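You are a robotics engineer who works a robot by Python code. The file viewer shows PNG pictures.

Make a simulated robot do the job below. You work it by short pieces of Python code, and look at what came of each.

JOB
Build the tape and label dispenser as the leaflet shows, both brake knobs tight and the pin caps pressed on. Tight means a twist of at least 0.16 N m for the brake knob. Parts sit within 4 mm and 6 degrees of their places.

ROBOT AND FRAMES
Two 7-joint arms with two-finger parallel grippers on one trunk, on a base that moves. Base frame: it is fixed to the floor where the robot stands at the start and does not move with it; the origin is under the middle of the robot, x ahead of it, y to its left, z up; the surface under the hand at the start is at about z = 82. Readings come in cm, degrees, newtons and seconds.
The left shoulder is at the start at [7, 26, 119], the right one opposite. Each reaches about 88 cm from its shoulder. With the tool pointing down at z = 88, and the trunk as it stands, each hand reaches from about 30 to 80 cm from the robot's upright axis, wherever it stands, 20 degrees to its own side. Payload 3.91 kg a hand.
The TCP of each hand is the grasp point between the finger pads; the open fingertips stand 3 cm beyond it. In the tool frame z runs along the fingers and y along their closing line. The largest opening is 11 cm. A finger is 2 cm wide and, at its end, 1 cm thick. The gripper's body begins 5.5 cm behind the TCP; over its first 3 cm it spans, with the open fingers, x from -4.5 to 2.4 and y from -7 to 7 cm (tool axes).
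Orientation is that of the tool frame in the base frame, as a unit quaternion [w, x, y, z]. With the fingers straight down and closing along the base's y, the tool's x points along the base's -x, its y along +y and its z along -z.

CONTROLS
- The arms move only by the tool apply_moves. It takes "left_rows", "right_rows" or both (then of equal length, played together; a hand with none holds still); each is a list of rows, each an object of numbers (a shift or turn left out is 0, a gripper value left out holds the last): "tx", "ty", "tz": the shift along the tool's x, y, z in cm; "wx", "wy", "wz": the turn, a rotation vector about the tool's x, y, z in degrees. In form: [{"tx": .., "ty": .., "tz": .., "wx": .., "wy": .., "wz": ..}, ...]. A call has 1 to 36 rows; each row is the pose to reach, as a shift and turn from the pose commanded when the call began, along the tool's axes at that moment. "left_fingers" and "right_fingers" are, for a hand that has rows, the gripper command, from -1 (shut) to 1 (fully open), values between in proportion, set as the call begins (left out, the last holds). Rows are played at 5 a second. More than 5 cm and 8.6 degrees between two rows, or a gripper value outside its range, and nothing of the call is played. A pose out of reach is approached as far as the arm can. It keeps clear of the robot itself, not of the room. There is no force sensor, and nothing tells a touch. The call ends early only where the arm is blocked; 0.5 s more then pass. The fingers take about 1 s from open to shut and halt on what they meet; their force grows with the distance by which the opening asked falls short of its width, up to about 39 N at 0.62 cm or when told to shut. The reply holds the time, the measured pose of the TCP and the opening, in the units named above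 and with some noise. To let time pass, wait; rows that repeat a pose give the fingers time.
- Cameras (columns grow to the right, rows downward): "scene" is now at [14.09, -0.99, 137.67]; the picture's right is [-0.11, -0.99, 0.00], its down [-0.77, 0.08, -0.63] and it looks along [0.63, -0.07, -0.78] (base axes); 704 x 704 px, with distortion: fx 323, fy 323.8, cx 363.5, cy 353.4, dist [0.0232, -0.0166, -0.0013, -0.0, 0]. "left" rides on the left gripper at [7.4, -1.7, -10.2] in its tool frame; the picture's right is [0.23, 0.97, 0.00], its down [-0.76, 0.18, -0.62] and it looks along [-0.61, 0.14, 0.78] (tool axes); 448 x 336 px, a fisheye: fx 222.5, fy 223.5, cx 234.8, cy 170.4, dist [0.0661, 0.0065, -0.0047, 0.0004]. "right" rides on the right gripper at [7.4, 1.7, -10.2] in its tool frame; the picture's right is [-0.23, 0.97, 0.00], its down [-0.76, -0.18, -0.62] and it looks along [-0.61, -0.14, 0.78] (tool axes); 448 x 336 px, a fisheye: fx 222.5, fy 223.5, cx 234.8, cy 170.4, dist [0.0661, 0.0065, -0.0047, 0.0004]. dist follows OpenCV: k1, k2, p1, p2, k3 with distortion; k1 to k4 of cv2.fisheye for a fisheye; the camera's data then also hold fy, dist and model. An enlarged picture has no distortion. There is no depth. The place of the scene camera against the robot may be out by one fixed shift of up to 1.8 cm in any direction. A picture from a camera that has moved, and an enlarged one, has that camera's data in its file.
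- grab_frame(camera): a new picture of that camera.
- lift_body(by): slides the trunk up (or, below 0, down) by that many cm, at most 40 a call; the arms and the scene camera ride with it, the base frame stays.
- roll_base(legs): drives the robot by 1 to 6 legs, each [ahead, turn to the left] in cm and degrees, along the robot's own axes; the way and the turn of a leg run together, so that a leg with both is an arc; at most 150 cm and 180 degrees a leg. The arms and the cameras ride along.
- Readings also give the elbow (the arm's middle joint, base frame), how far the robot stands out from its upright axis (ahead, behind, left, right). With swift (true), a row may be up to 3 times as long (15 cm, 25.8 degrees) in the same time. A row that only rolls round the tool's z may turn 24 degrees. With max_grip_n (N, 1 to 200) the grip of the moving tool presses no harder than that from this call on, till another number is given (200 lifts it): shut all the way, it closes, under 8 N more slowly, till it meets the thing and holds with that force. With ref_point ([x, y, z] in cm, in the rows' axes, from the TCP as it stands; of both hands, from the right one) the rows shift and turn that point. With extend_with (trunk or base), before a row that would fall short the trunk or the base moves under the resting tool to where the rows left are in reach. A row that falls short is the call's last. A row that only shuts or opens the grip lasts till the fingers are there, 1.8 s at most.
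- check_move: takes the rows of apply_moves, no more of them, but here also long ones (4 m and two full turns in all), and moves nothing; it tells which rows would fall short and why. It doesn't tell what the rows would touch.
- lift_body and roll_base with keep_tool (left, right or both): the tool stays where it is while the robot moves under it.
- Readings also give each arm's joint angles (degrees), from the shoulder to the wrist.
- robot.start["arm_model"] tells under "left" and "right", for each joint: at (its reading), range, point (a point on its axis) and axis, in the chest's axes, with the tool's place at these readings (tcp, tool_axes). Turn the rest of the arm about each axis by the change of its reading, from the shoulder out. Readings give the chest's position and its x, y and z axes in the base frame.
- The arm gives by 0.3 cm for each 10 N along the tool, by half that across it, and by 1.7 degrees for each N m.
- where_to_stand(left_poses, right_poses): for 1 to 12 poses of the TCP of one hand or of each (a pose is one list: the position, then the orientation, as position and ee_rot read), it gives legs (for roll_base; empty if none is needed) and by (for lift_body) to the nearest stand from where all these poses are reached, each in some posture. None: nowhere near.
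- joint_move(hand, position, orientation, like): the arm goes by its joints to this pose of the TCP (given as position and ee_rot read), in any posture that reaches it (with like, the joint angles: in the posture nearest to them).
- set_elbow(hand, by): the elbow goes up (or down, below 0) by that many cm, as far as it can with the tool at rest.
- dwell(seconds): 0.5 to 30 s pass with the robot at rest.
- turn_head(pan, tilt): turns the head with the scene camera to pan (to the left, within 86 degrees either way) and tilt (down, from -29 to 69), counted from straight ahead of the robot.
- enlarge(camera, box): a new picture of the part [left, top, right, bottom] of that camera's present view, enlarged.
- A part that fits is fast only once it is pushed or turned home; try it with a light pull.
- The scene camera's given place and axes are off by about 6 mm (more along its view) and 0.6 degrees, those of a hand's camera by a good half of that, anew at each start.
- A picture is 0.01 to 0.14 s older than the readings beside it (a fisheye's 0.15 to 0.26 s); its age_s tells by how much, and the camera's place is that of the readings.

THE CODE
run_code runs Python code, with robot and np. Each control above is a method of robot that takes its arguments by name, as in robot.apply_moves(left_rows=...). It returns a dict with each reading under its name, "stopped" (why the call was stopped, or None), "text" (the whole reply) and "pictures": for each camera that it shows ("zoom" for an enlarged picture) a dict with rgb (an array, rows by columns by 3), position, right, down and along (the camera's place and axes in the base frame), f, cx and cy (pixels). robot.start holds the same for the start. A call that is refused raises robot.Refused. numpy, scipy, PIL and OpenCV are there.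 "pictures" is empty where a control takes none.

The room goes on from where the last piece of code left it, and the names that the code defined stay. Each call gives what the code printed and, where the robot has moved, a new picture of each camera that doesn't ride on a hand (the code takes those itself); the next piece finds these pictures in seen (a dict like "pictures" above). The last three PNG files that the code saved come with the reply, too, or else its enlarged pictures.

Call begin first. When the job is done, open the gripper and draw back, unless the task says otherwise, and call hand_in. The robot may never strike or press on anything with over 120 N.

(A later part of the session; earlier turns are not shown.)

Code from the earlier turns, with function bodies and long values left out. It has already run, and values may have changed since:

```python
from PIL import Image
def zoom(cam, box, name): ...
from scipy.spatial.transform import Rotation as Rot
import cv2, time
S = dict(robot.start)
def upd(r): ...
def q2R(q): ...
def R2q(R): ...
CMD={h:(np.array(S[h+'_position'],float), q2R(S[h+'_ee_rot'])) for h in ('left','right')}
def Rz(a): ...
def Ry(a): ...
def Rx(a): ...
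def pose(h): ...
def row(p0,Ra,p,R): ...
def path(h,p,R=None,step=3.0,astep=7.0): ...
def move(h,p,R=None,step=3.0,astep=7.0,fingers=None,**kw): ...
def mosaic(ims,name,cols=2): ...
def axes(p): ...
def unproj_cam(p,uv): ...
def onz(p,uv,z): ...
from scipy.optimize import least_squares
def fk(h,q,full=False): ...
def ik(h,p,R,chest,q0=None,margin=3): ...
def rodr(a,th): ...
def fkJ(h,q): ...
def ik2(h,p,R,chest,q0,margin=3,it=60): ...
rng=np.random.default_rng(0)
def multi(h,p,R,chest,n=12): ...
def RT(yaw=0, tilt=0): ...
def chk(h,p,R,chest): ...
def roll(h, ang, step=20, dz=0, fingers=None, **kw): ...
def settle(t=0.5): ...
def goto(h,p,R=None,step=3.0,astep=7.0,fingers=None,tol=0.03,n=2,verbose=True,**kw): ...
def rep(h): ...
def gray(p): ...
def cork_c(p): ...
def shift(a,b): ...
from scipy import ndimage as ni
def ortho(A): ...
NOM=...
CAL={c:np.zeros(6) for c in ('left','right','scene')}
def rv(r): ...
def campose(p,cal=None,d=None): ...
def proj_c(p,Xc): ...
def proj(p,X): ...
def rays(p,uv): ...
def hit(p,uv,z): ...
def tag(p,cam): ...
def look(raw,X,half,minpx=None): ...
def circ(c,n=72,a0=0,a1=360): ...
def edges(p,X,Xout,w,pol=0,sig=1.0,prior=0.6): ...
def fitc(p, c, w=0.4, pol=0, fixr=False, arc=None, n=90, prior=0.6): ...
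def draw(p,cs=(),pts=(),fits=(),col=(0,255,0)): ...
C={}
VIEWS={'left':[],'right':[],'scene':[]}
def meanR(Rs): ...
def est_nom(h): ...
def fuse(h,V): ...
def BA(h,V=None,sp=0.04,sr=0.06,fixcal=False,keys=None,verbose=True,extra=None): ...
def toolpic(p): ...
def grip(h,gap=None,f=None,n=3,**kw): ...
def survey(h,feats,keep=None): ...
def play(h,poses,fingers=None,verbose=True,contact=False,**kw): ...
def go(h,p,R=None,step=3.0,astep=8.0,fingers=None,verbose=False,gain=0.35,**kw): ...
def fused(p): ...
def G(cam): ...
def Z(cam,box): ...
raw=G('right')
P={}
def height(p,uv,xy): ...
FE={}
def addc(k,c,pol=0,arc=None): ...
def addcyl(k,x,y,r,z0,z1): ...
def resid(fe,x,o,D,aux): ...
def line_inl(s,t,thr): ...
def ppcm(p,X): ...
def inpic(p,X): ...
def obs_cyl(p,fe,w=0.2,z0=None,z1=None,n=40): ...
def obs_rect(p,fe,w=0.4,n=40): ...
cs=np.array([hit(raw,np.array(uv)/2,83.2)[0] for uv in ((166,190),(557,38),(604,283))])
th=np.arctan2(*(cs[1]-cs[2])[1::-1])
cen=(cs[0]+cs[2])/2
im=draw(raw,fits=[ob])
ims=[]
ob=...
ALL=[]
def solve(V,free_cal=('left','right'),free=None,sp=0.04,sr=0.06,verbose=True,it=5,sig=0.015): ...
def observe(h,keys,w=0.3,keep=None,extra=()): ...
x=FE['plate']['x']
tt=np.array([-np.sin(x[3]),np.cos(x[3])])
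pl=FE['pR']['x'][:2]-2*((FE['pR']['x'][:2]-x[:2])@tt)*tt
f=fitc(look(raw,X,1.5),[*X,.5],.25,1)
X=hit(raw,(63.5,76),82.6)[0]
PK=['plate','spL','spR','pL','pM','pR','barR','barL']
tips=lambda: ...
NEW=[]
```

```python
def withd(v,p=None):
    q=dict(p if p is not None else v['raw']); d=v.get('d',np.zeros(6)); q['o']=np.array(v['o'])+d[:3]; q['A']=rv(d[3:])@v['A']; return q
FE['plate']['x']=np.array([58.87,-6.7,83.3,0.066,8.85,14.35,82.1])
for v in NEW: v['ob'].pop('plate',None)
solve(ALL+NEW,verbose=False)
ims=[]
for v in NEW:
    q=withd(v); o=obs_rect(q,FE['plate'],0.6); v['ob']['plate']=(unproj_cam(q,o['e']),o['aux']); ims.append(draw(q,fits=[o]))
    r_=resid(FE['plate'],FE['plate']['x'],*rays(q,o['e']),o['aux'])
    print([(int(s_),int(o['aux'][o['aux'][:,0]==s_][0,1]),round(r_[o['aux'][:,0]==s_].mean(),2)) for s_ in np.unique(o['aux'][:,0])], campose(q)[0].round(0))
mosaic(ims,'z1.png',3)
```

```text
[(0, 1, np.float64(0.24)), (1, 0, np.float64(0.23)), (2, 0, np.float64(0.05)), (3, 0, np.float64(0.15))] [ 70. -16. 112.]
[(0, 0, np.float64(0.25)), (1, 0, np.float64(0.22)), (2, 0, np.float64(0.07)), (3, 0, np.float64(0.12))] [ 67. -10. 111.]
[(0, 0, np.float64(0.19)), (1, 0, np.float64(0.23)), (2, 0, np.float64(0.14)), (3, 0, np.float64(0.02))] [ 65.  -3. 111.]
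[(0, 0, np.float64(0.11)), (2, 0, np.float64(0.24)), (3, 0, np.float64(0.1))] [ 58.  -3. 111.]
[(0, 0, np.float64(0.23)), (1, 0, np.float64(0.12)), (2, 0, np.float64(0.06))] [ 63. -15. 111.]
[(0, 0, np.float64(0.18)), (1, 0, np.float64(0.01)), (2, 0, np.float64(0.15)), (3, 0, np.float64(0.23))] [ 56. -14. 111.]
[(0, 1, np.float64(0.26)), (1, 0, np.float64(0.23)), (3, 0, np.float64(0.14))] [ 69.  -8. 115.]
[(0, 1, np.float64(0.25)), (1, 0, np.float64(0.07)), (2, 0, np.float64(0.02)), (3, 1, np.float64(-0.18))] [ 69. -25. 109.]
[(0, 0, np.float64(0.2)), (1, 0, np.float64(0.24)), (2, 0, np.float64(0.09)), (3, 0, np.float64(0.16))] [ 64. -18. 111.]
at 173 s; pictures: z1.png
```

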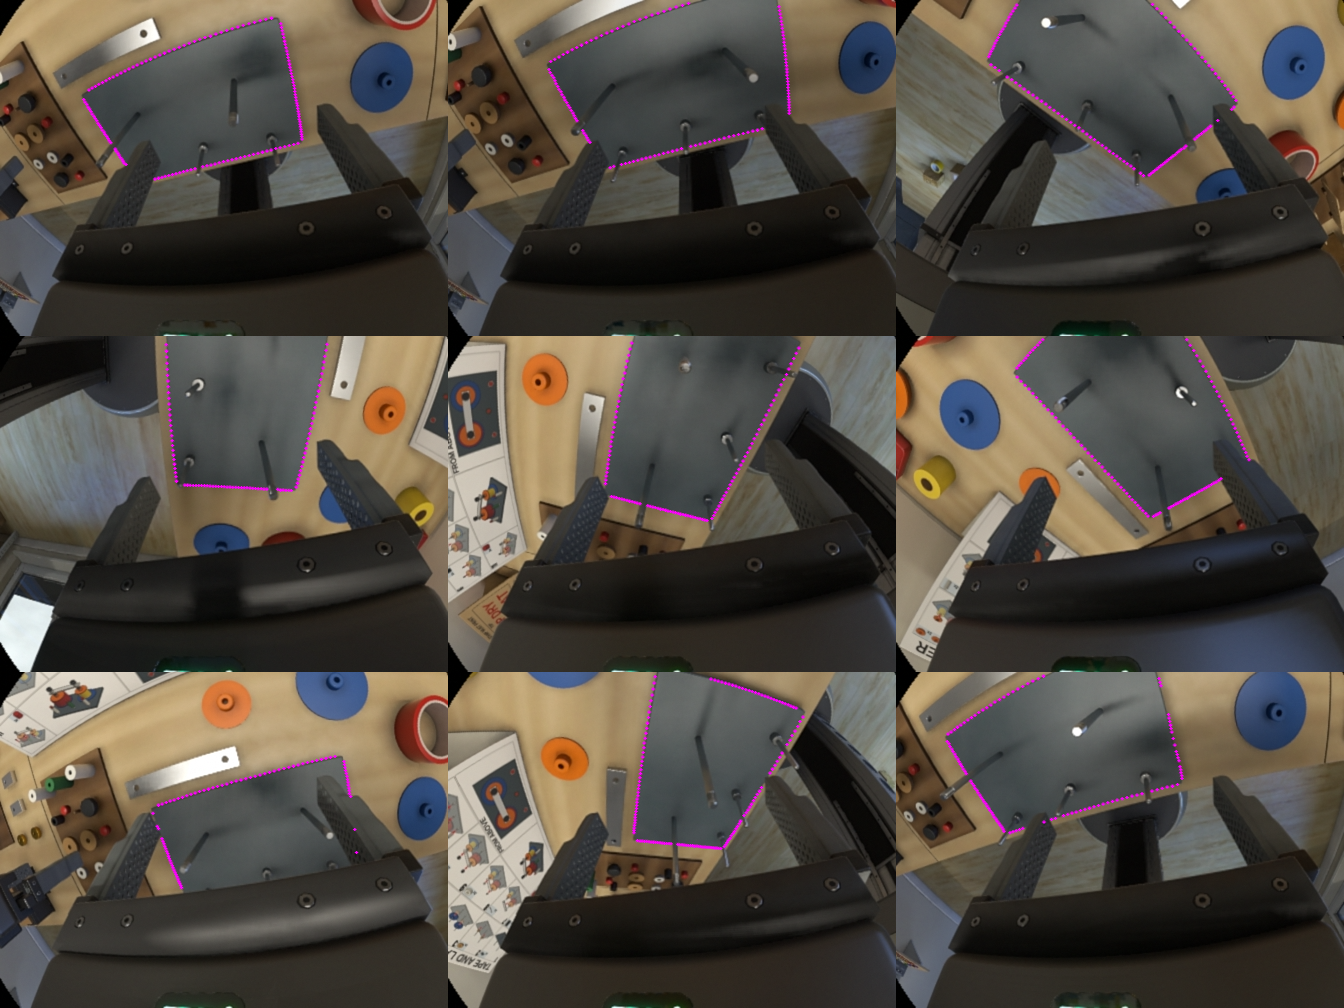

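```python
_obs_rect=obs_rect
def obs_rect(p,fe,w=0.4,n=40):
    o=_obs_rect(p,fe,w,n)
    if o is None: return None
    m=o['aux'][:,1]==0
    return dict(e=o['e'][m],aux=o['aux'][m]) if m.sum()>7 else None
for v in NEW:
    r_,a_=v['ob']['plate']; m=a_[:,1]==0; v['ob']['plate']=(r_[m],a_[m])
solve(ALL+NEW,verbose=False); print(FE['plate']['x'])
x=FE['plate']['x']; tt=np.array([-np.sin(x[3]),np.cos(x[3])]); FE['pL']['x'][:2]=FE['pR']['x'][:2]-2*((FE['pR']['x'][:2]-x[:2])@tt)*tt; print(FE['pL'])
go('left',[62,15,103],RT(0))
for p,yaw,t in (([62,1,102],0,0),([56,2,101],0,0),([58,0,101],-60,0),([56,0,101],-110,0),([58,-3,101],60,0),([57,-3,101],110,0),([64,-2,103],0,22),([66,6,101],60,-18),([62,12,100],90,-15),([60,14,100],-90,-15)):
    r=go('left',p,RT(yaw,t))
    if r['stopped']: break
    v=observe('left',PK+['corkA','corkB','whA','whB'],0.3,extra=tips()); NEW.append(v); print(p,yaw,t,list(v['ob']))
go('left',[63,24,100],RT(0))
solve(ALL+NEW)
Image.fromarray(G('left')['rgb']).save('z1.png')
```

```text
[ 5.88906767e+01 -6.62858337e+00  8.31539894e+01  6.47014844e-02
  9.05251191e+00  1.45950069e+01  8.21000000e+01]
{'t': 'y', 'x': array([51.64761239,  2.97870239,  0.3       ]), 'z0': 85.3, 'z1': 89}
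[62, 1, 102] 0 0 ['plate', 'spL', 'spR', 'pL', 'pM', 'barR', 'corkA', 'corkB', 'whA', 'whB']
[56, 2, 101] 0 0 ['plate', 'spL', 'spR', 'pL', 'pM', 'pR', 'whA', 'whB']
[58, 0, 101] -60 0 ['plate', 'spL', 'pL', 'pM', 'pR', 'barL', 'whB']
[56, 0, 101] -110 0 ['plate', 'spL', 'barR', 'barL', 'whB']
[58, -3, 101] 60 0 ['plate', 'spL', 'spR', 'pL', 'pM', 'pR', 'barR']
[57, -3, 101] 110 0 ['plate', 'spL', 'spR', 'pM', 'pR', 'barR', 'barL']
[64, -2, 103] 0 22 ['plate', 'spL', 'spR', 'barR', 'barL', 'corkA', 'corkB', 'whA', 'whB']
[66, 6, 101] 60 -18 ['plate', 'spL', 'spR', 'pL', 'pM', 'pR', 'barR']
[62, 12, 100] 90 -15 ['plate', 'spL', 'spR', 'pL', 'pM', 'pR', 'barR', 'barL']
!! None 1.71 105.6
clock: 201.6
left_position: [61.24, 12.82, 99.98]
left_ee_rot: [0.13, 0.134, 0.982, -0.019]
left_finger_gap: 11.0
left_joint angles: [104.8, 31.6, -94.0, 129.7, -82.7, -2.9, 172.8]
left_elbow: [54.86, 38.15, 127.14]
left hand out of reach, approached as far as the arm can: row 10 (row 10: joint 5, 7 at its end (1 is at the shoulder); short by 0.1 cm and 4.0 degrees)
right_position: [59.84, -31.89, 103.92]
right_ee_rot: [-0.002, 1.0, -0.001, 0.002]
right_finger_gap: 10.95
right_joint angles: [129.8, 36.8, -124.5, 123.5, -65.6, 21.0, -8.2]
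right_elbow: [47.7, -51.56, 137.9]
left joints allow a turn about the tool's z of: [340.0, 0.0]
trunk travel left (down, up): [-70.0, 24.0]
robot x, y, heading: [15.1, -5.07, -0.1]
stands out: [54.7, 28.4, 49.6, 54.6]
chest position: [15.01, -5.15, 118.88]
chest axes: [[1.0, 0.0007, 0.0005], [-0.0007, 1.0, 0.0005], [-0.0005, -0.0005, 1.0]]
head pan, tilt: [-6.3, 50.9]
left [ 0.104 -0.064 -0.054] [-0.04  0.1   0.34] +- [0.012 0.032 0.038] [0.02 0.02 0.02]
right [0.14  0.041 0.541] [-0.39  0.04 -0.18] +- [0.014 0.031 0.039] [0.02 0.03 0.03]
barL [70.426 10.14  82.86   0.499] +- [0.011 0.014 0.047 0.001] n 11 rms 0.013 0.054
barR [71.102 -4.254 82.88   0.511] +- [0.01  0.011 0.046 0.001] n 13 rms 0.012 0.024
blue2 [ 58.722 -35.192  82.529   5.395] +- [0.014 0.015 0.051 0.006] n 18 rms 0.006 0.012
blue2h [ 58.722 -35.193  83.946   0.455] +- [0.014 0.015 0.05  0.001] n 12 rms 0.006 0.019
corkA [63.983 27.867 83.728  1.893] +- [0.013 0.014 0.049 0.002] n 16 rms 0.006 0.024
corkB [64.281 22.576 83.74   1.894] +- [0.012 0.012 0.049 0.002] n 16 rms 0.005 0.008
pL [51.537  2.866  0.297] +- [0.012 0.011 0.002] n 6 rms 0.006 0.012
pM [53.62  -7.024  0.295] +- [0.011 0.01  0.001] n 10 rms 0.004 0.009
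pR [ 52.92  -17.109   0.293] +- [0.013 0.013 0.002] n 9 rms 0.008 0.03
plate [ 5.8835e+01 -6.6260e+00  8.3143e+01  6.7000e-02  9.0770e+00  1.4616e+01
  8.2100e+01] +- [0.01  0.011 0.047 0.    0.007 0.01  3.   ] n 18 rms 0.044 0.096
spL [61.118  0.72   0.393] +- [0.009 0.01  0.001] n 17 rms 0.007 0.011
spR [ 62.109 -13.663   0.393] +- [0.009 0.012 0.001] n 15 rms 0.008 0.017
whA [58.491 27.555 83.735  1.201] +- [0.013 0.014 0.049 0.001] n 17 rms 0.005 0.013
whB [58.792 22.264 83.742  1.2  ] +- [0.012 0.012 0.049 0.001] n 19 rms 0.004 0.009
view dev [0.034 0.042 0.043] [0.044 0.042 0.04 ]
at 207 s; pictures: scene, z1.png
```

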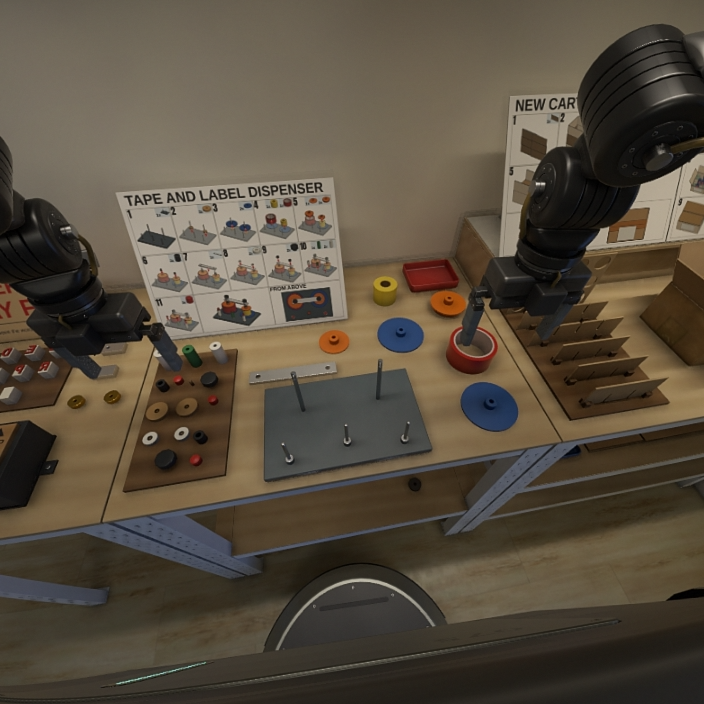

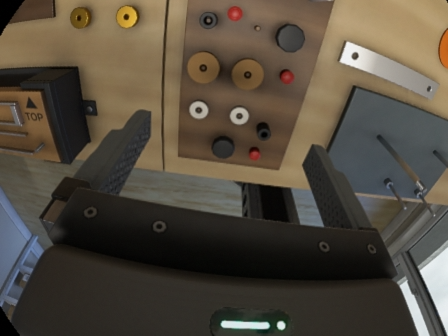

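```python
def cmp(cam,boxes):
    raw=G(cam)
    for b in boxes:
        z=Z(cam,b); H,W=z['rgb'].shape[:2]
        uu,vv=np.meshgrid(np.arange(W),np.arange(H)); d=np.c_[(uu.ravel()-z['cx'])/z['f'],(vv.ravel()-z['cy'])/z['f'],np.ones(H*W)]
        m=proj_c(raw,d).reshape(H,W,2).astype(np.float32)
        w=cv2.remap(gray(raw),m[...,0],m[...,1],cv2.INTER_CUBIC); a=cv2.GaussianBlur(gray(z),(0,0),3)
        Wm=np.eye(2,3,dtype=np.float32); cc,Wm=cv2.findTransformECC(a,w,Wm,cv2.MOTION_TRANSLATION,(3,80,1e-6),None,1)
        c=np.array([H//2,W//2]); J=np.c_[m[c[0],c[1]+1]-m[c[0],c[1]],m[c[0]+1,c[1]]-m[c[0],c[1]]]
        print(cam,b,round(cc,3),'raw offset px',(J@Wm[:,2]).round(2),'zoom f',z['f'],z['cx'],z['cy'])
cmp('left',[[180,40,270,130],[210,100,280,170],[330,30,400,100],[60,0,140,80],[190,90,250,150]])
cmp('right',[[200,50,290,140],[100,60,180,140],[300,20,380,100]])
cmp('scene',[[140,380,220,460],[430,320,520,410],[260,420,340,500]])
```

```text
left [180, 40, 270, 130] 0.983 raw offset px [-0.44 -0.39] zoom f 950.3 271.6 621.1
left [210, 100, 280, 170] 0.982 raw offset px [-0.54 -0.52] zoom f 1373.8 157.7 449.7
left [330, 30, 400, 100] 0.97 raw offset px [-0.35 -0.41] zoom f 832.2 -385.2 718.0
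left [60, 0, 140, 80] 0.283 raw offset px [ 1.44 36.02] zoom f 636.7 746.9 728.1
left [190, 90, 250, 150] 0.984 raw offset px [-0.5  -0.42] zoom f 1570.8 334.1 591.9
right [200, 50, 290, 140] 0.965 raw offset px [ 0.02 -0.77] zoom f 977.7 173.3 581.3
right [100, 60, 180, 140] 0.984 raw offset px [-0.5  -0.03] zoom f 944.7 685.4 568.7
right [300, 20, 380, 100] 0.989 raw offset px [-0.23 -0.36] zoom f 809.7 -248.4 716.3
scene [140, 380, 220, 460] 0.987 raw offset px [-0.41 -0.43] zoom f 2864.1 1969.6 -235.5
scene [430, 320, 520, 410] 0.987 raw offset px [-0.32 -0.42] zoom f 2535.8 -520.6 261.0
scene [260, 420, 340, 500] 0.926 raw offset px [-0.36 -0.54] zoom f 2848.1 910.5 -583.9
at 207 s; pictures: 661_zoom.png, 662_zoom.png, 663_zoom.png
```

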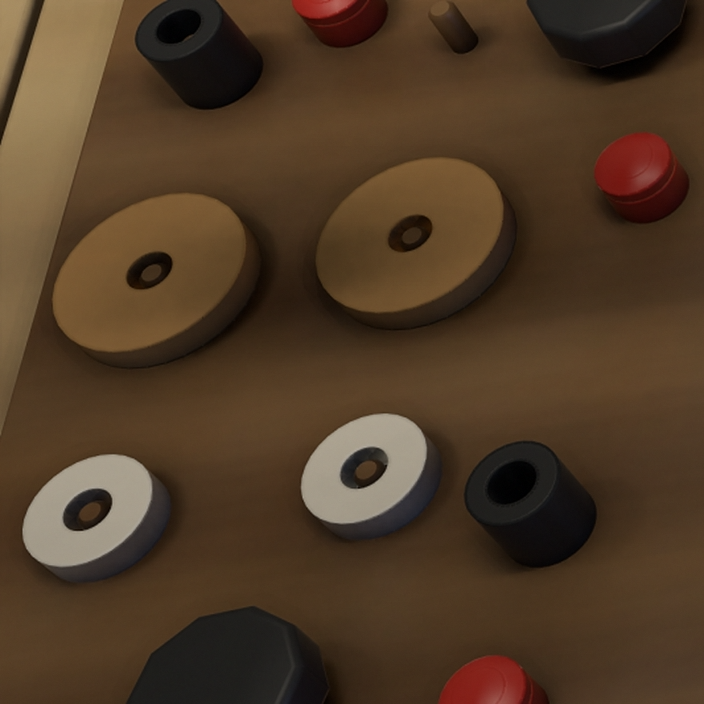

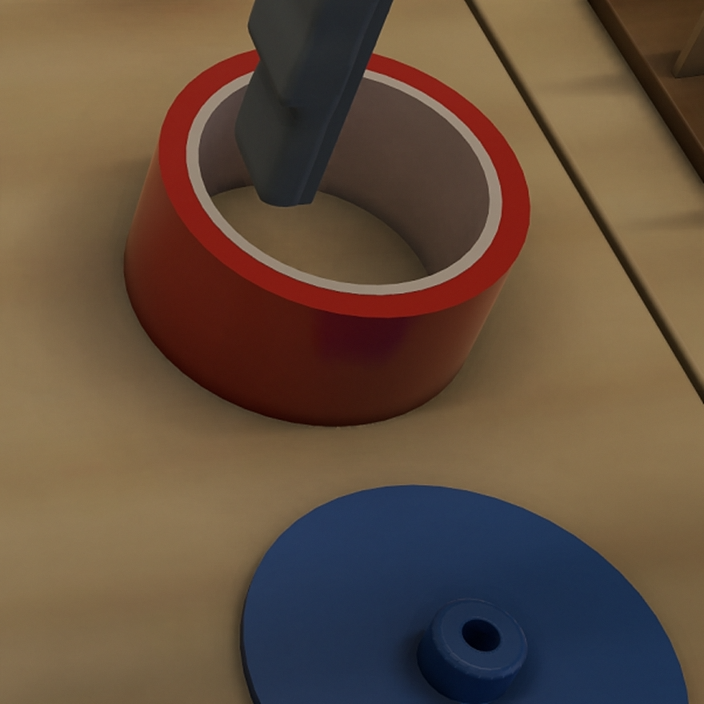

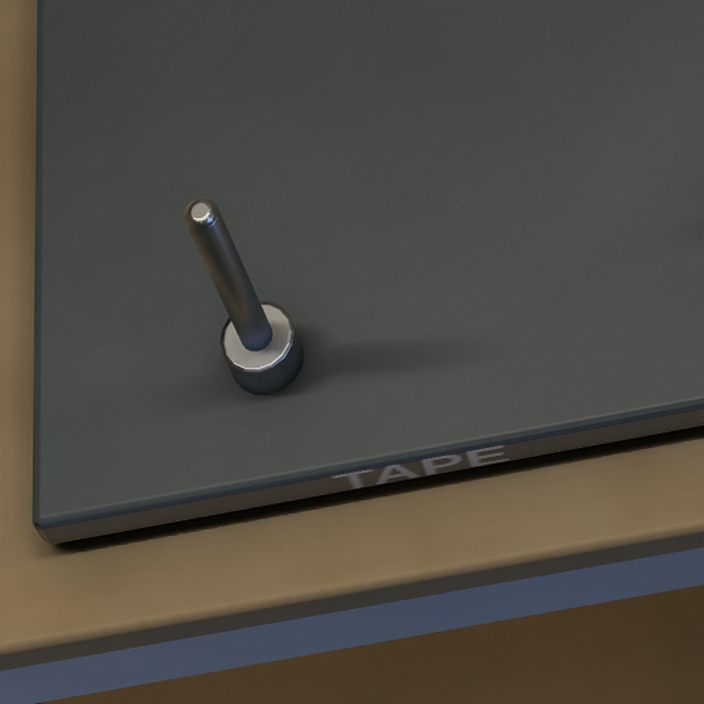

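```python
def tag(p,cam):
    p['cam']=cam; p['cx']-=0.5; p['cy']-=0.5
    if cam!='scene': p['tcp']=pose(cam); p['cmd']=CMD[cam]
    return p
for v in ALL+NEW:
    v['raw']['cx']-=.5; v['raw']['cy']-=.5
    for p in v.get('pics',{}).values():
        if p: p['cx']-=.5; p['cy']-=.5
    for k,(ry,aux) in v['ob'].items():
        if k!='plate':
            n=ry/ry[:,2:]; n[:,:2]+=0.5/(550 if k=='blue2' else 1300); v['ob'][k]=(n/np.linalg.norm(n,axis=1)[:,None],aux)
for rep_ in range(2):
    for v in NEW:
        q=withd(v); o=obs_rect(q,FE['plate'],0.3); v['ob']['plate']=(unproj_cam(q,o['e']),o['aux'])
    solve(ALL+NEW,verbose=rep_==1)
ims=[]
for k,z_,r_ in (('spL',95,.27),('spR',95,.27),('pL',89.3,.17),('pM',89.3,.17),('pR',89.3,.17)):
    vs=[v for v in NEW if v['pics'].get(k)]
    def score(v):
        o=campose(v)[0]; d=np.r_[FE[k]['x'][:2],z_]-o; return abs(np.degrees(np.arctan2(np.hypot(*d[:2]),-d[2]))-45)+(0 if k in v['ob'] else 100)
    for v in sorted(vs,key=score)[:2]:
        q=withd(v,v['pics'][k]); im=draw(q,pts=[[*FE[k]['x'][:2],z_]]); u=proj(q,[*FE[k]['x'][:2],z_])[0].round().astype(int)
        for dz in (-.4,-.2,.2,.4): cv2.circle(im,tuple(proj(q,[*FE[k]['x'][:2],z_+dz])[0].round().astype(int).tolist()),1,(255,0,0) if dz>0 else (0,255,0),-1)
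        im=np.pad(im,((60,60),(60,60),(0,0)))[u[1]:u[1]+120,u[0]:u[0]+120]; ims.append(cv2.resize(im,None,fx=2.5,fy=2.5,interpolation=cv2.INTER_CUBIC))
mosaic(ims,'z1.png',4)
```

```text
left [ 0.119 -0.065 -0.043] [-0.    0.06  0.3 ] +- [0.012 0.031 0.038] [0.02 0.02 0.02]
right [0.166 0.039 0.567] [-0.33 -0.04 -0.25] +- [0.014 0.031 0.039] [0.02 0.03 0.03]
barL [70.426 10.133 82.854  0.498] +- [0.011 0.013 0.047 0.001] n 11 rms 0.012 0.045
barR [71.102 -4.264 82.885  0.511] +- [0.01  0.011 0.046 0.001] n 13 rms 0.009 0.023
blue2 [ 58.723 -35.187  82.498   5.396] +- [0.014 0.015 0.051 0.006] n 18 rms 0.006 0.013
blue2h [ 58.729 -35.183  83.908   0.455] +- [0.014 0.015 0.05  0.001] n 12 rms 0.006 0.019
corkA [63.981 27.877 83.695  1.895] +- [0.013 0.014 0.049 0.002] n 16 rms 0.006 0.025
corkB [64.281 22.582 83.705  1.896] +- [0.012 0.012 0.049 0.002] n 16 rms 0.005 0.008
pL [51.527  2.853  0.297] +- [0.012 0.011 0.002] n 6 rms 0.006 0.013
pM [53.62  -7.036  0.295] +- [0.011 0.01  0.001] n 10 rms 0.004 0.008
pR [ 52.928 -17.113   0.293] +- [0.012 0.013 0.002] n 9 rms 0.007 0.029
plate [ 5.8827e+01 -6.6840e+00  8.3260e+01  6.9000e-02  9.0440e+00  1.4573e+01
  8.2100e+01] +- [0.009 0.011 0.047 0.    0.006 0.01  3.   ] n 18 rms 0.029 0.054
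spL [61.116  0.705  0.393] +- [0.009 0.01  0.001] n 17 rms 0.005 0.01
spR [ 62.112 -13.671   0.393] +- [0.009 0.012 0.001] n 15 rms 0.005 0.017
whA [58.484 27.562 83.701  1.203] +- [0.013 0.014 0.049 0.001] n 17 rms 0.004 0.013
whB [58.787 22.267 83.706  1.201] +- [0.012 0.012 0.048 0.001] n 19 rms 0.004 0.009
view dev [0.032 0.039 0.038] [0.04  0.036 0.037]
at 207 s; pictures: z1.png
```

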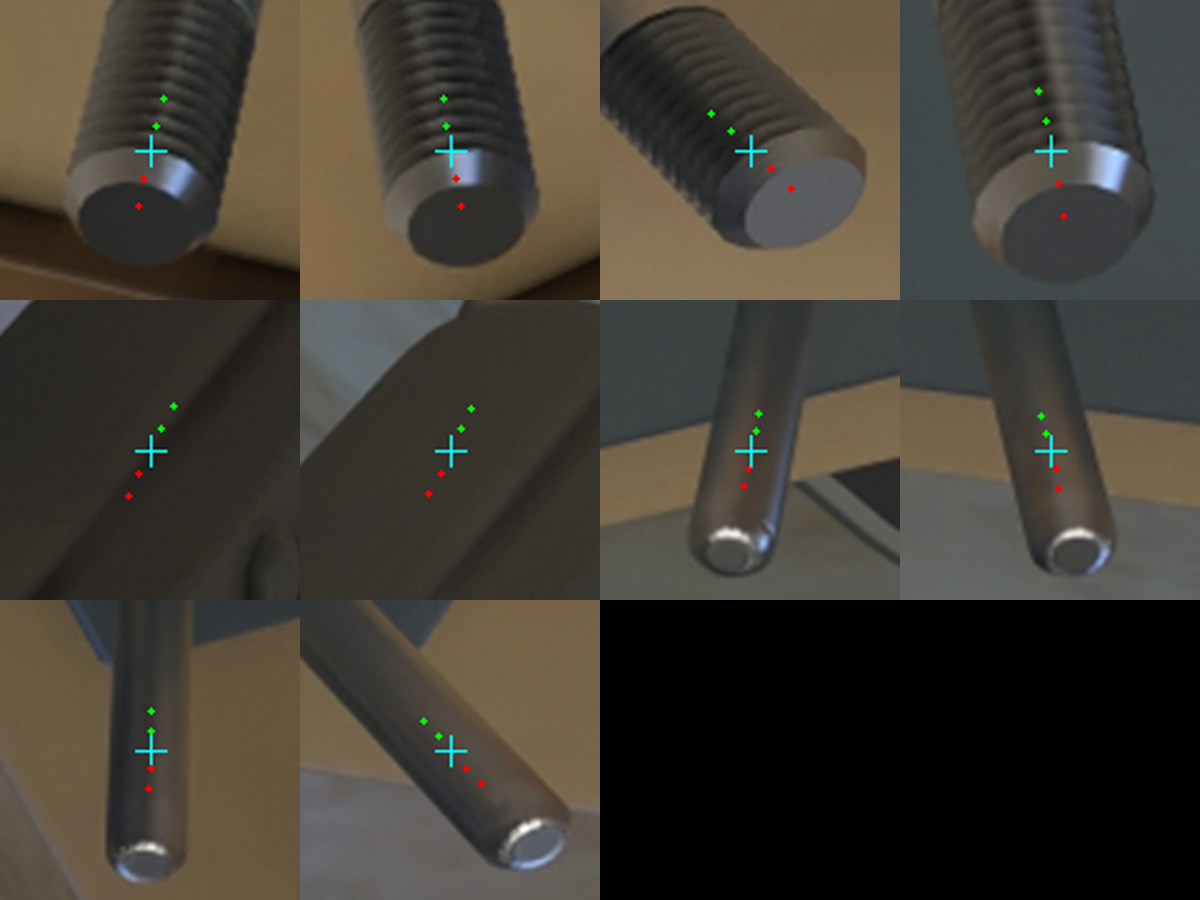

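```python
ZSP=95.55; ZPIN=90.35
CH=np.array([15.08,-5.1,119.])
def reach(h,p,R,q0=None):
    q,n,el=ik2(h,np.array(p,float),R,CH,S[h+'_joint angles'] if q0 is None else q0,margin=5,it=120); return np.round(q).astype(int).tolist(),round(n,1),np.round(el).astype(int).tolist()
for yaw in (-90,-60,-45):
    print('left',yaw)
    for p in ([64,29,86],[64,24,92],[61,2,99],[61,2,86],[62,-12.5,99],[62,-12.5,86]): print('  ',p,reach('left',p,RT(yaw,30)))
for yaw in (90,60,45):
    print('right',yaw)
    for p in ([58.7,-36.5,85.5],[79,-22,85.5],[61,-.6,99],[61,-.6,87],[62,-15,99],[62,-15,87]): print('  ',p,reach('right',p,RT(yaw,30)))
# side look at the left hand from the scene camera
z=Z('scene',[20,260,200,400]); Image.fromarray(z['rgb']).save('z1.png')
```

```text
left -90
   [64, 29, 86] ([99, 58, -125, 100, -41, 22, -135], np.float64(0.0), [44, 51, 121])
   [64, 24, 92] ([104, 55, -121, 108, -45, 20, -124], np.float64(0.0), [45, 51, 123])
   [61, 2, 99] ([106, 31, -107, 119, -45, 8, -88], np.float64(0.0), [55, 38, 127])
   [61, 2, 86] ([91, 29, -114, 112, -38, -3, -101], np.float64(0.0), [57, 36, 118])
   [62, -12.5, 99] ([104, 9, -105, 104, -44, 7, -80], np.float64(0.0), [59, 24, 128])
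   [62, -12.5, 86] ([90, 7, -112, 98, -38, -3, -91], np.float64(0.0), [60, 22, 118])
left -60
   [64, 29, 86] ([96, 64, -122, 111, -36, 2, -106], np.float64(0.0), [41, 54, 119])
   [64, 24, 92] ([103, 61, -118, 119, -42, 0, -94], np.float64(0.0), [43, 53, 122])
   [61, 2, 99] ([107, 28, -107, 128, -51, -12, -52], np.float64(0.0), [56, 36, 128])
   [61, 2, 86] ([90, 27, -113, 121, -42, -26, -68], np.float64(0.0), [57, 36, 118])
   [62, -12.5, 99] ([107, 5, -105, 111, -51, -11, -44], np.float64(0.0), [59, 21, 129])
   [62, -12.5, 86] ([91, 4, -112, 105, -44, -23, -56], np.float64(0.0), [60, 20, 118])
left -45
   [64, 29, 86] ([95, 65, -121, 116, -35, -10, -92], np.float64(0.0), [40, 54, 119])
   [64, 24, 92] ([103, 60, -118, 124, -43, -11, -78], np.float64(0.0), [43, 52, 122])
   [61, 2, 99] ([109, 23, -108, 131, -56, -19, -30], np.float64(0.0), [56, 33, 130])
   [61, 2, 86] ([91, 23, -114, 123, -48, -35, -46], np.float64(0.0), [58, 33, 118])
   [62, -12.5, 99] ([109, 0, -105, 113, -57, -16, -23], np.float64(0.0), [58, 18, 131])
   [62, -12.5, 86] ([92, -1, -114, 106, -50, -30, -34], np.float64(0.0), [60, 17, 119])
right 90
   [58.7, -36.5, 85.5] ([102, 60, -132, 113, -36, 13, -129], np.float64(0.0), [43, -63, 121])
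   [79, -22, 85.5] ([95, 23, -130, 70, -27, 33, -117], np.float64(0.0), [58, -44, 120])
   [61, -0.6, 99] ([109, 12, -112, 110, -37, 6, -78], np.float64(0.0), [58, -36, 130])
   [61, -0.6, 87] ([95, 10, -118, 104, -33, -3, -88], np.float64(0.0), [60, -35, 121])
   [62, -15, 99] ([111, 33, -117, 118, -38, 11, -91], np.float64(0.0), [54, -49, 130])
   [62, -15, 87] ([97, 31, -121, 113, -32, 1, -102], np.float64(0.0), [56, -48, 121])
right 60
   [58.7, -36.5, 85.5] ([99, 66, -129, 123, -32, -7, -103], np.float64(0.0), [40, -65, 120])
   [79, -22, 85.5] ([96, 28, -126, 84, -27, 9, -88], np.float64(0.0), [57, -47, 121])
   [61, -0.6, 99] ([112, 7, -111, 117, -44, -12, -42], np.float64(0.0), [58, -33, 132])
   [61, -0.6, 87] ([96, 6, -118, 112, -39, -24, -53], np.float64(0.0), [60, -32, 122])
   [62, -15, 99] ([113, 31, -116, 128, -43, -10, -57], np.float64(0.0), [54, -48, 131])
   [62, -15, 87] ([96, 30, -120, 122, -35, -22, -70], np.float64(0.0), [56, -48, 121])
right 45
   [58.7, -36.5, 85.5] ([98, 66, -128, 127, -31, -19, -88], np.float64(0.0), [40, -65, 119])
   [79, -22, 85.5] ([96, 28, -126, 89, -28, -3, -73], np.float64(0.0), [57, -47, 121])
   [61, -0.6, 99] ([114, 2, -112, 119, -50, -17, -20], np.float64(0.0), [57, -30, 134])
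   [61, -0.6, 87] ([98, 0, -119, 113, -45, -30, -30], np.float64(0.0), [60, -29, 123])
   [62, -15, 99] ([114, 27, -116, 131, -48, -18, -36], np.float64(0.0), [55, -46, 132])
   [62, -15, 87] ([97, 26, -121, 124, -40, -32, -49], np.float64(0.0), [57, -45, 121])
at 207 s; pictures: z1.png
```

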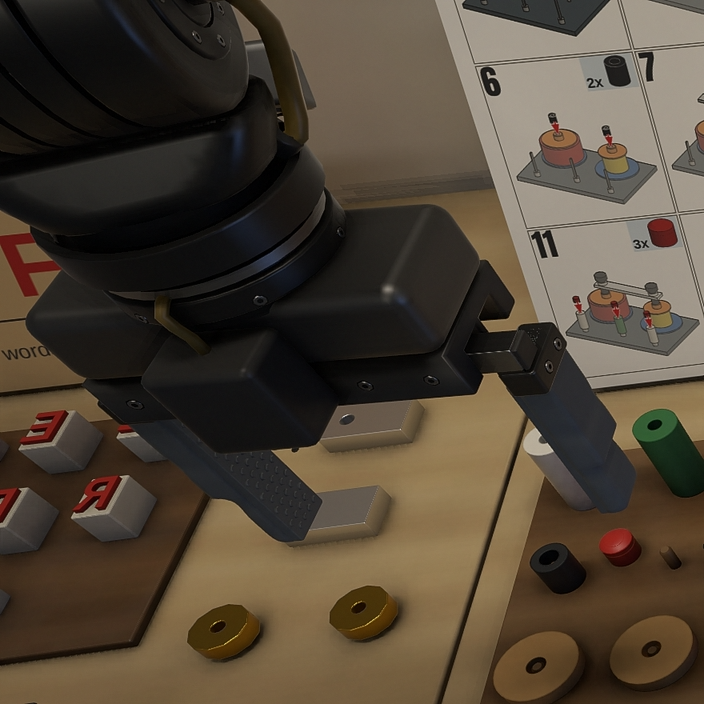

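```python
go('left',[62,14,102],RT(-90,30),verbose=True)
CAL['scene']=np.zeros(6)
raw=G('scene')
# rough start from hand-picked pixels
uv=np.array([(157,410),(187,405),(150,437),(181,432),(489,405),(324,368),(256,376)],float)
XX=np.array([FE[k]['x'][:3] for k in ('corkA','corkB','whA','whB','blue2','barR','barL')])
def f(c):
    o,A=campose(raw,c); return np.r_[(proj_c(raw,(XX-o)@A)-uv).ravel(),c[:3]/2,c[3:]/0.015]
s=least_squares(f,np.zeros(6)); CAL['scene']=s.x; print(s.x,s.fun.round(1))
v=observe('scene',['spL','spR','pL','pM','pR','barR','barL','corkA','corkB','whA','whB','blue2','blue2h'],0.35); print(list(v['ob']))
solve([v],free_cal=('scene',),free=[],sp=0.01,sr=0.01); print(v['stats']); VS=[v]
raw=G('scene'); p0,Ra=pose('left')
z=look(raw,p0+Ra@[2,0,-5],10)
Image.fromarray(draw(z,pts=[p0+Ra@x for x in ([1,5.5,3],[-1,5.5,3],[7.4,-1.7,-10.2])]+[p0+Ra@[-.5,0,2.7]+[0,0,t] for t in range(0,13,2)])).save('z1.png')
```

```text
left at [ 62.11  13.97 102.04] err [ 0.11 -0.03  0.04] rot [-0.1  0.1  0.1] gap 11.0 j [ 114   47 -112  119  -48   20 -102] t 210.9
[ 2.35034171e+00 -5.69786637e-01  2.27122720e-01  1.14747401e-03
 -1.19925913e-02  3.38849799e-03] [ 0.  -0.1 -0.8  0.8 -0.3 -0.2 -0.3  0.2 -1.2 -0.   2.1 -0.8  0.9  0.1
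  1.2 -0.3  0.1  0.1 -0.8  0.2]
['barR', 'barL', 'corkA', 'corkB', 'whA', 'whB', 'blue2', 'blue2h']
scene [ 0.875 -0.333  0.231] [0.27 0.35 0.18] +- [0.073 0.073 0.021] [0.07 0.06 0.02]
view dev [0. 0. 0.] [0. 0. 0.]
{'barR': 0.015, 'barL': 0.013, 'corkA': 0.007, 'corkB': 0.016, 'whA': 0.005, 'whB': 0.007, 'blue2': 0.005, 'blue2h': 0.003}
at 211 s; pictures: scene, z1.png
```

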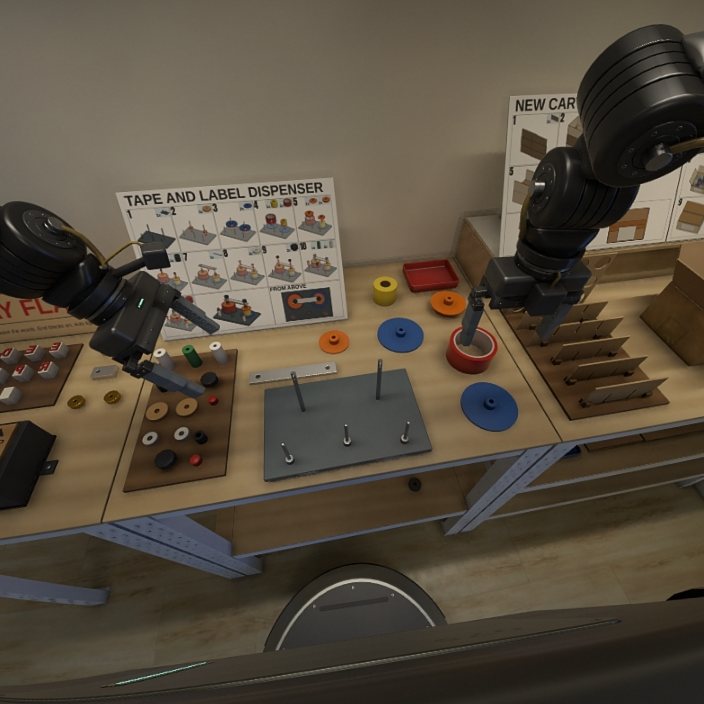

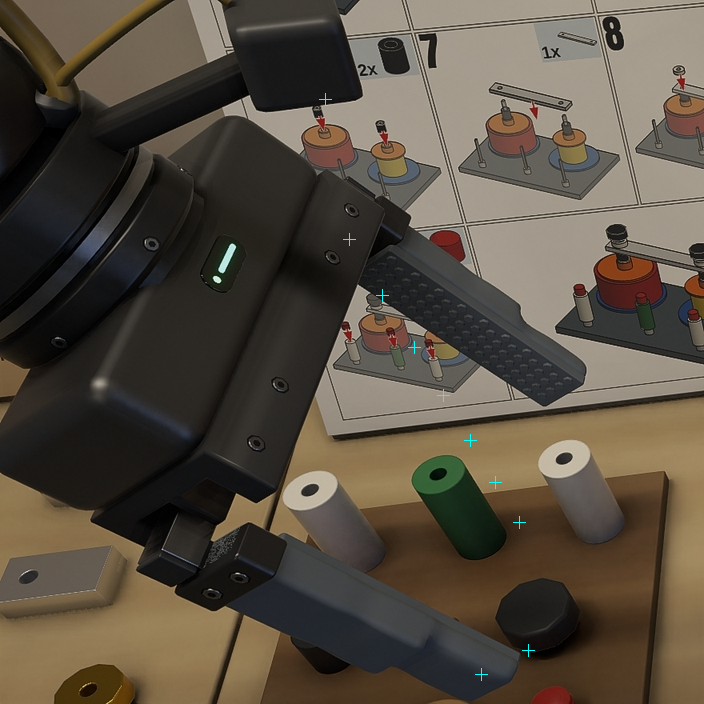

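```python
def zprofile(p,xy,r,z0,z1,half=45,far=False):
    o,A=campose(p); az=np.degrees(np.arctan2(o[1]-xy[1],o[0]-xy[0]))+(180 if far else 0); zs=np.arange(z0,z1,0.02); im=np.sqrt(p['rgb'].astype(np.float32)+4)*12
    v=[]
    for z_ in zs:
        uv=proj(p,circ([xy[0],xy[1],z_,r],30,az-half,az+half)).astype(np.float32); v.append(cv2.remap(im,uv[:,:1],uv[:,1:],cv2.INTER_LINEAR)[:,0].mean(0))
    g=np.linalg.norm(ni.gaussian_filter1d(np.array(v),1.2,axis=0,order=1),axis=1)
    pk=[i for i in range(1,len(g)-1) if g[i]>g[i-1] and g[i]>=g[i+1] and g[i]>0.5]
    return [(round(float(zs[i]),2),round(float(g[i]),1)) for i in sorted(sorted(pk,key=lambda i:-g[i])[:5])]
v=observe('scene',['spL','spR','pL','pM','pR','barR','barL','corkA','corkB','whA','whB','blue2','blue2h'],0.25); print(list(v['ob'])); VS.append(v)
solve(VS,free_cal=('scene',),free=[],sp=0.04,sr=0.05)
raw=G('scene')
for k in ('corkA','corkB','whA','whB','blue2'):
    x=FE[k]['x']; p=withd(v,look(raw,x[:3],x[3]+.5)); print(k,zprofile(p,x[:2],x[3],81.7,84.2))
for k in ('spL','spR'):
    x=FE[k]['x']; p=withd(v,look(raw,[*x[:2],83.5],1)); print(k,zprofile(p,x[:2],x[2],82.5,84.5))
x=FE['pM']['x']; p=withd(v,look(raw,[*x[:2],83.5],1)); print('collar',zprofile(p,x[:2],.7,82.5,85.5))
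go('left',[68,24,98],RT(0),verbose=True)
raw=G('left'); Image.fromarray(raw['rgb']).resize((896,672)).save('z1.png')
```

```text
['spL', 'spR', 'pL', 'pM', 'pR', 'barR', 'barL', 'corkA', 'corkB', 'whA', 'whB', 'blue2', 'blue2h']
scene [ 0.925 -0.365  0.241] [0.24 0.31 0.18] +- [0.039 0.056 0.03 ] [0.06 0.04 0.04]
view dev [0.003 0.008 0.002] [0.005 0.003 0.003]
corkA [(82.74, 2.6), (82.9, 3.6), (82.98, 6.0), (83.1, 1.3), (83.7, 9.7)]
corkB [(82.66, 1.7), (82.88, 4.7), (82.98, 5.7), (83.1, 1.0), (83.68, 11.9)]
whA [(82.72, 2.0), (82.94, 3.7), (83.18, 1.3), (83.38, 0.7), (83.72, 17.1)]
whB [(82.6, 1.1), (82.72, 1.5), (82.92, 4.7), (83.18, 1.2), (83.68, 15.9)]
blue2 [(81.9, 1.9), (82.12, 16.2), (82.22, 2.4), (82.32, 1.3), (82.5, 11.7)]
spL [(83.34, 1.4), (83.54, 9.7), (83.66, 1.7), (83.78, 1.8)]
spR [(83.3, 1.1), (83.5, 11.4), (83.62, 2.0), (83.72, 1.5), (84.06, 0.5)]
collar [(83.32, 2.1), (83.54, 7.0), (84.72, 11.3), (84.84, 15.2), (84.96, 6.4)]
left at [67.84 24.23 98.04] err [-0.16  0.23  0.04] rot [ 0.2 -0.1 -0.2] gap 11.0 j [ 113   36 -118  103  -72   15  -26] t 214.2
at 214 s; pictures: scene, z1.png
```

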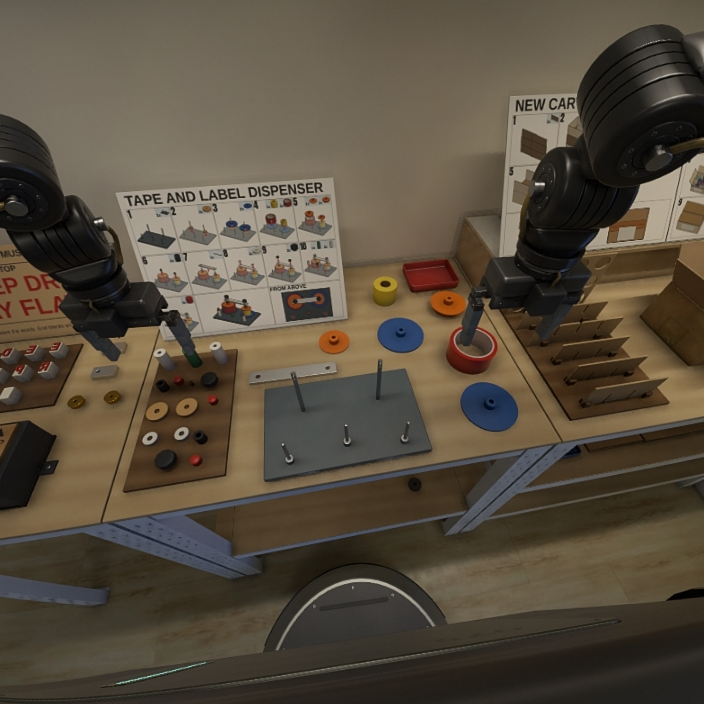

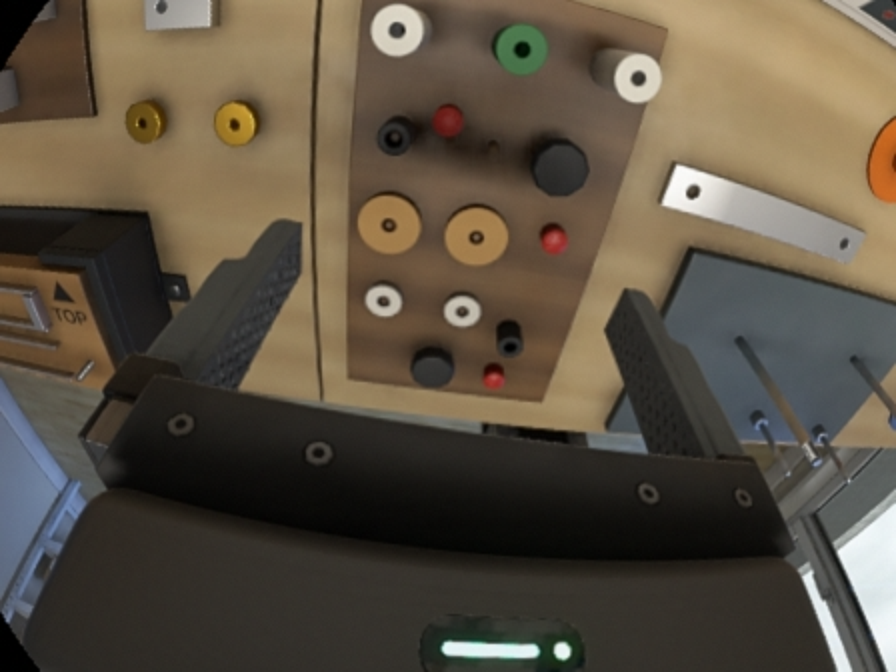

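```python
def tri(obs):
    A_=np.zeros((3,3)); b=np.zeros(3)
    for p,uv in obs:
        o,d=rays(p,uv); d=d[0]; M=np.eye(3)-np.outer(d,d); A_+=M; b+=M@o
    return np.linalg.solve(A_,b)
sraw=G('scene'); sz=Z('scene',[130,330,250,480]); Image.fromarray(sz['rgb']).save('z1.png')
rawL=raw
```

```text
at 214 s; pictures: z1.png
```

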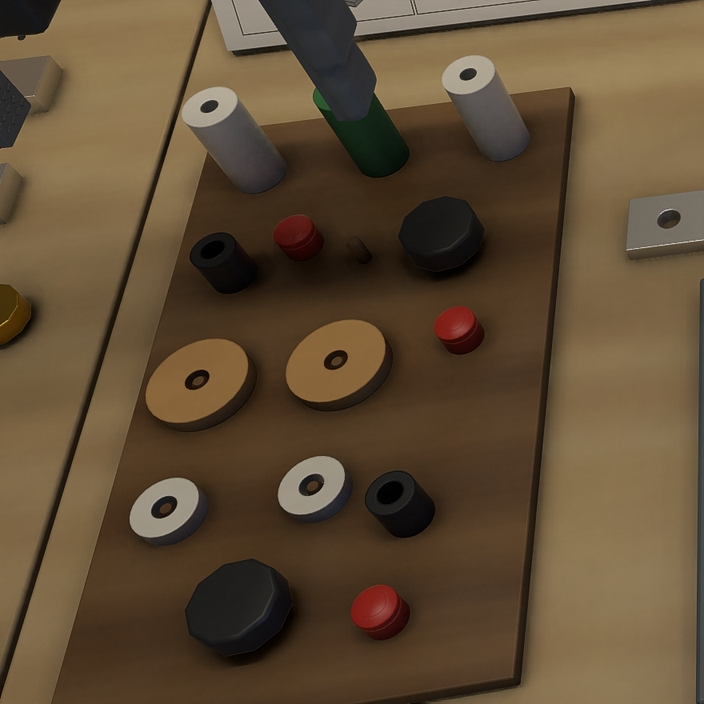

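```python
pp=dict(rolA=((397,31),(209,106)),rolC=((638,78),(468,74)),spaA=((394,137),(213,249)),spaB=((510,345),(393,492)),capA=((448,121),(294,232)),capB=((554,239),(457,325)),capC=((494,378),(377,607)),knobA=((560,169),(440,225)),knobB=((432,370),(234,598)))
T={}
for k,(a,b) in pp.items():
    T[k]=tri([(rawL,np.array(a)/2-.25),(sz,b)]); print(k,T[k].round(2))
T['rolB']=hit(rawL,(261,24.5),T['rolA'][2])[0]
for k in ('rolA','rolB','rolC'): addc(k,[*T[k],1.1],0,'far'); addc(k+'h',[*T[k],.35],1)
for k in ('spaA','spaB'): addc(k,[*T[k],.9],0,'far'); addc(k+'h',[*T[k],.46],1)
for k in ('capA','capB','capC'): addc(k,[*T[k][:2],T[k][2]-.15,.8],0,'far')
ims=[]
for k in ('rolA','rolB','rolC','spaA','spaB','capA','capB','capC'):
    x=FE[k]['x']; p=look(rawL,x[:3],1.5); f=fitc(p,x,.3,0,arc='far'); FE[k]['x']=f['c']; fs=[f]
    if k+'h' in FE:
        f2=fitc(p,[*f['c'][:3],FE[k+'h']['x'][3]],.15,1); FE[k+'h']['x']=f2['c']; fs.append(f2)
    print(k,[(f['c'].round(2),f['frac']) for f in fs]); ims.append(draw(p,fits=fs))
mosaic(ims,'z1.png',4)
```

```text
rolA [74.87 28.51 87.79]
rolC [75.53 17.95 87.68]
spaA [69.51 28.23 84.87]
spaB [57.52 18.68 84.76]
capA [70.7  25.65 83.96]
capB [65.27 18.02 83.8 ]
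capC [53.5  18.75 83.86]
knobA [69.76 19.23 84.68]
knobB [54.05 23.49 84.69]
rolA [(array([74.89, 28.59, 87.79,  1.09]), np.float64(1.0)), (array([74.88, 28.59, 87.79,  0.36]), np.float64(1.0))]
rolB [(array([75.19, 23.32, 87.79,  1.09]), np.float64(1.0)), (array([75.18, 23.31, 87.79,  0.35]), np.float64(1.0))]
rolC [(array([75.48, 18.  , 87.68,  1.1 ]), np.float64(1.0)), (array([75.48, 18.  , 87.68,  0.36]), np.float64(1.0))]
spaA [(array([69.38, 28.29, 84.87,  0.9 ]), np.float64(1.0)), (array([69.35, 28.29, 84.87,  0.49]), np.float64(0.9333333333333333))]
spaB [(array([57.26, 18.7 , 84.76,  0.9 ]), np.float64(1.0)), (array([57.25, 18.69, 84.76,  0.46]), np.float64(1.0))]
capA [(array([70.6 , 25.72, 83.81,  0.8 ]), np.float64(1.0))]
capB [(array([64.96, 17.91, 83.65,  0.82]), np.float64(1.0))]
capC [(array([53.02, 18.71, 83.71,  0.8 ]), np.float64(1.0))]
at 214 s; pictures: z1.png
```

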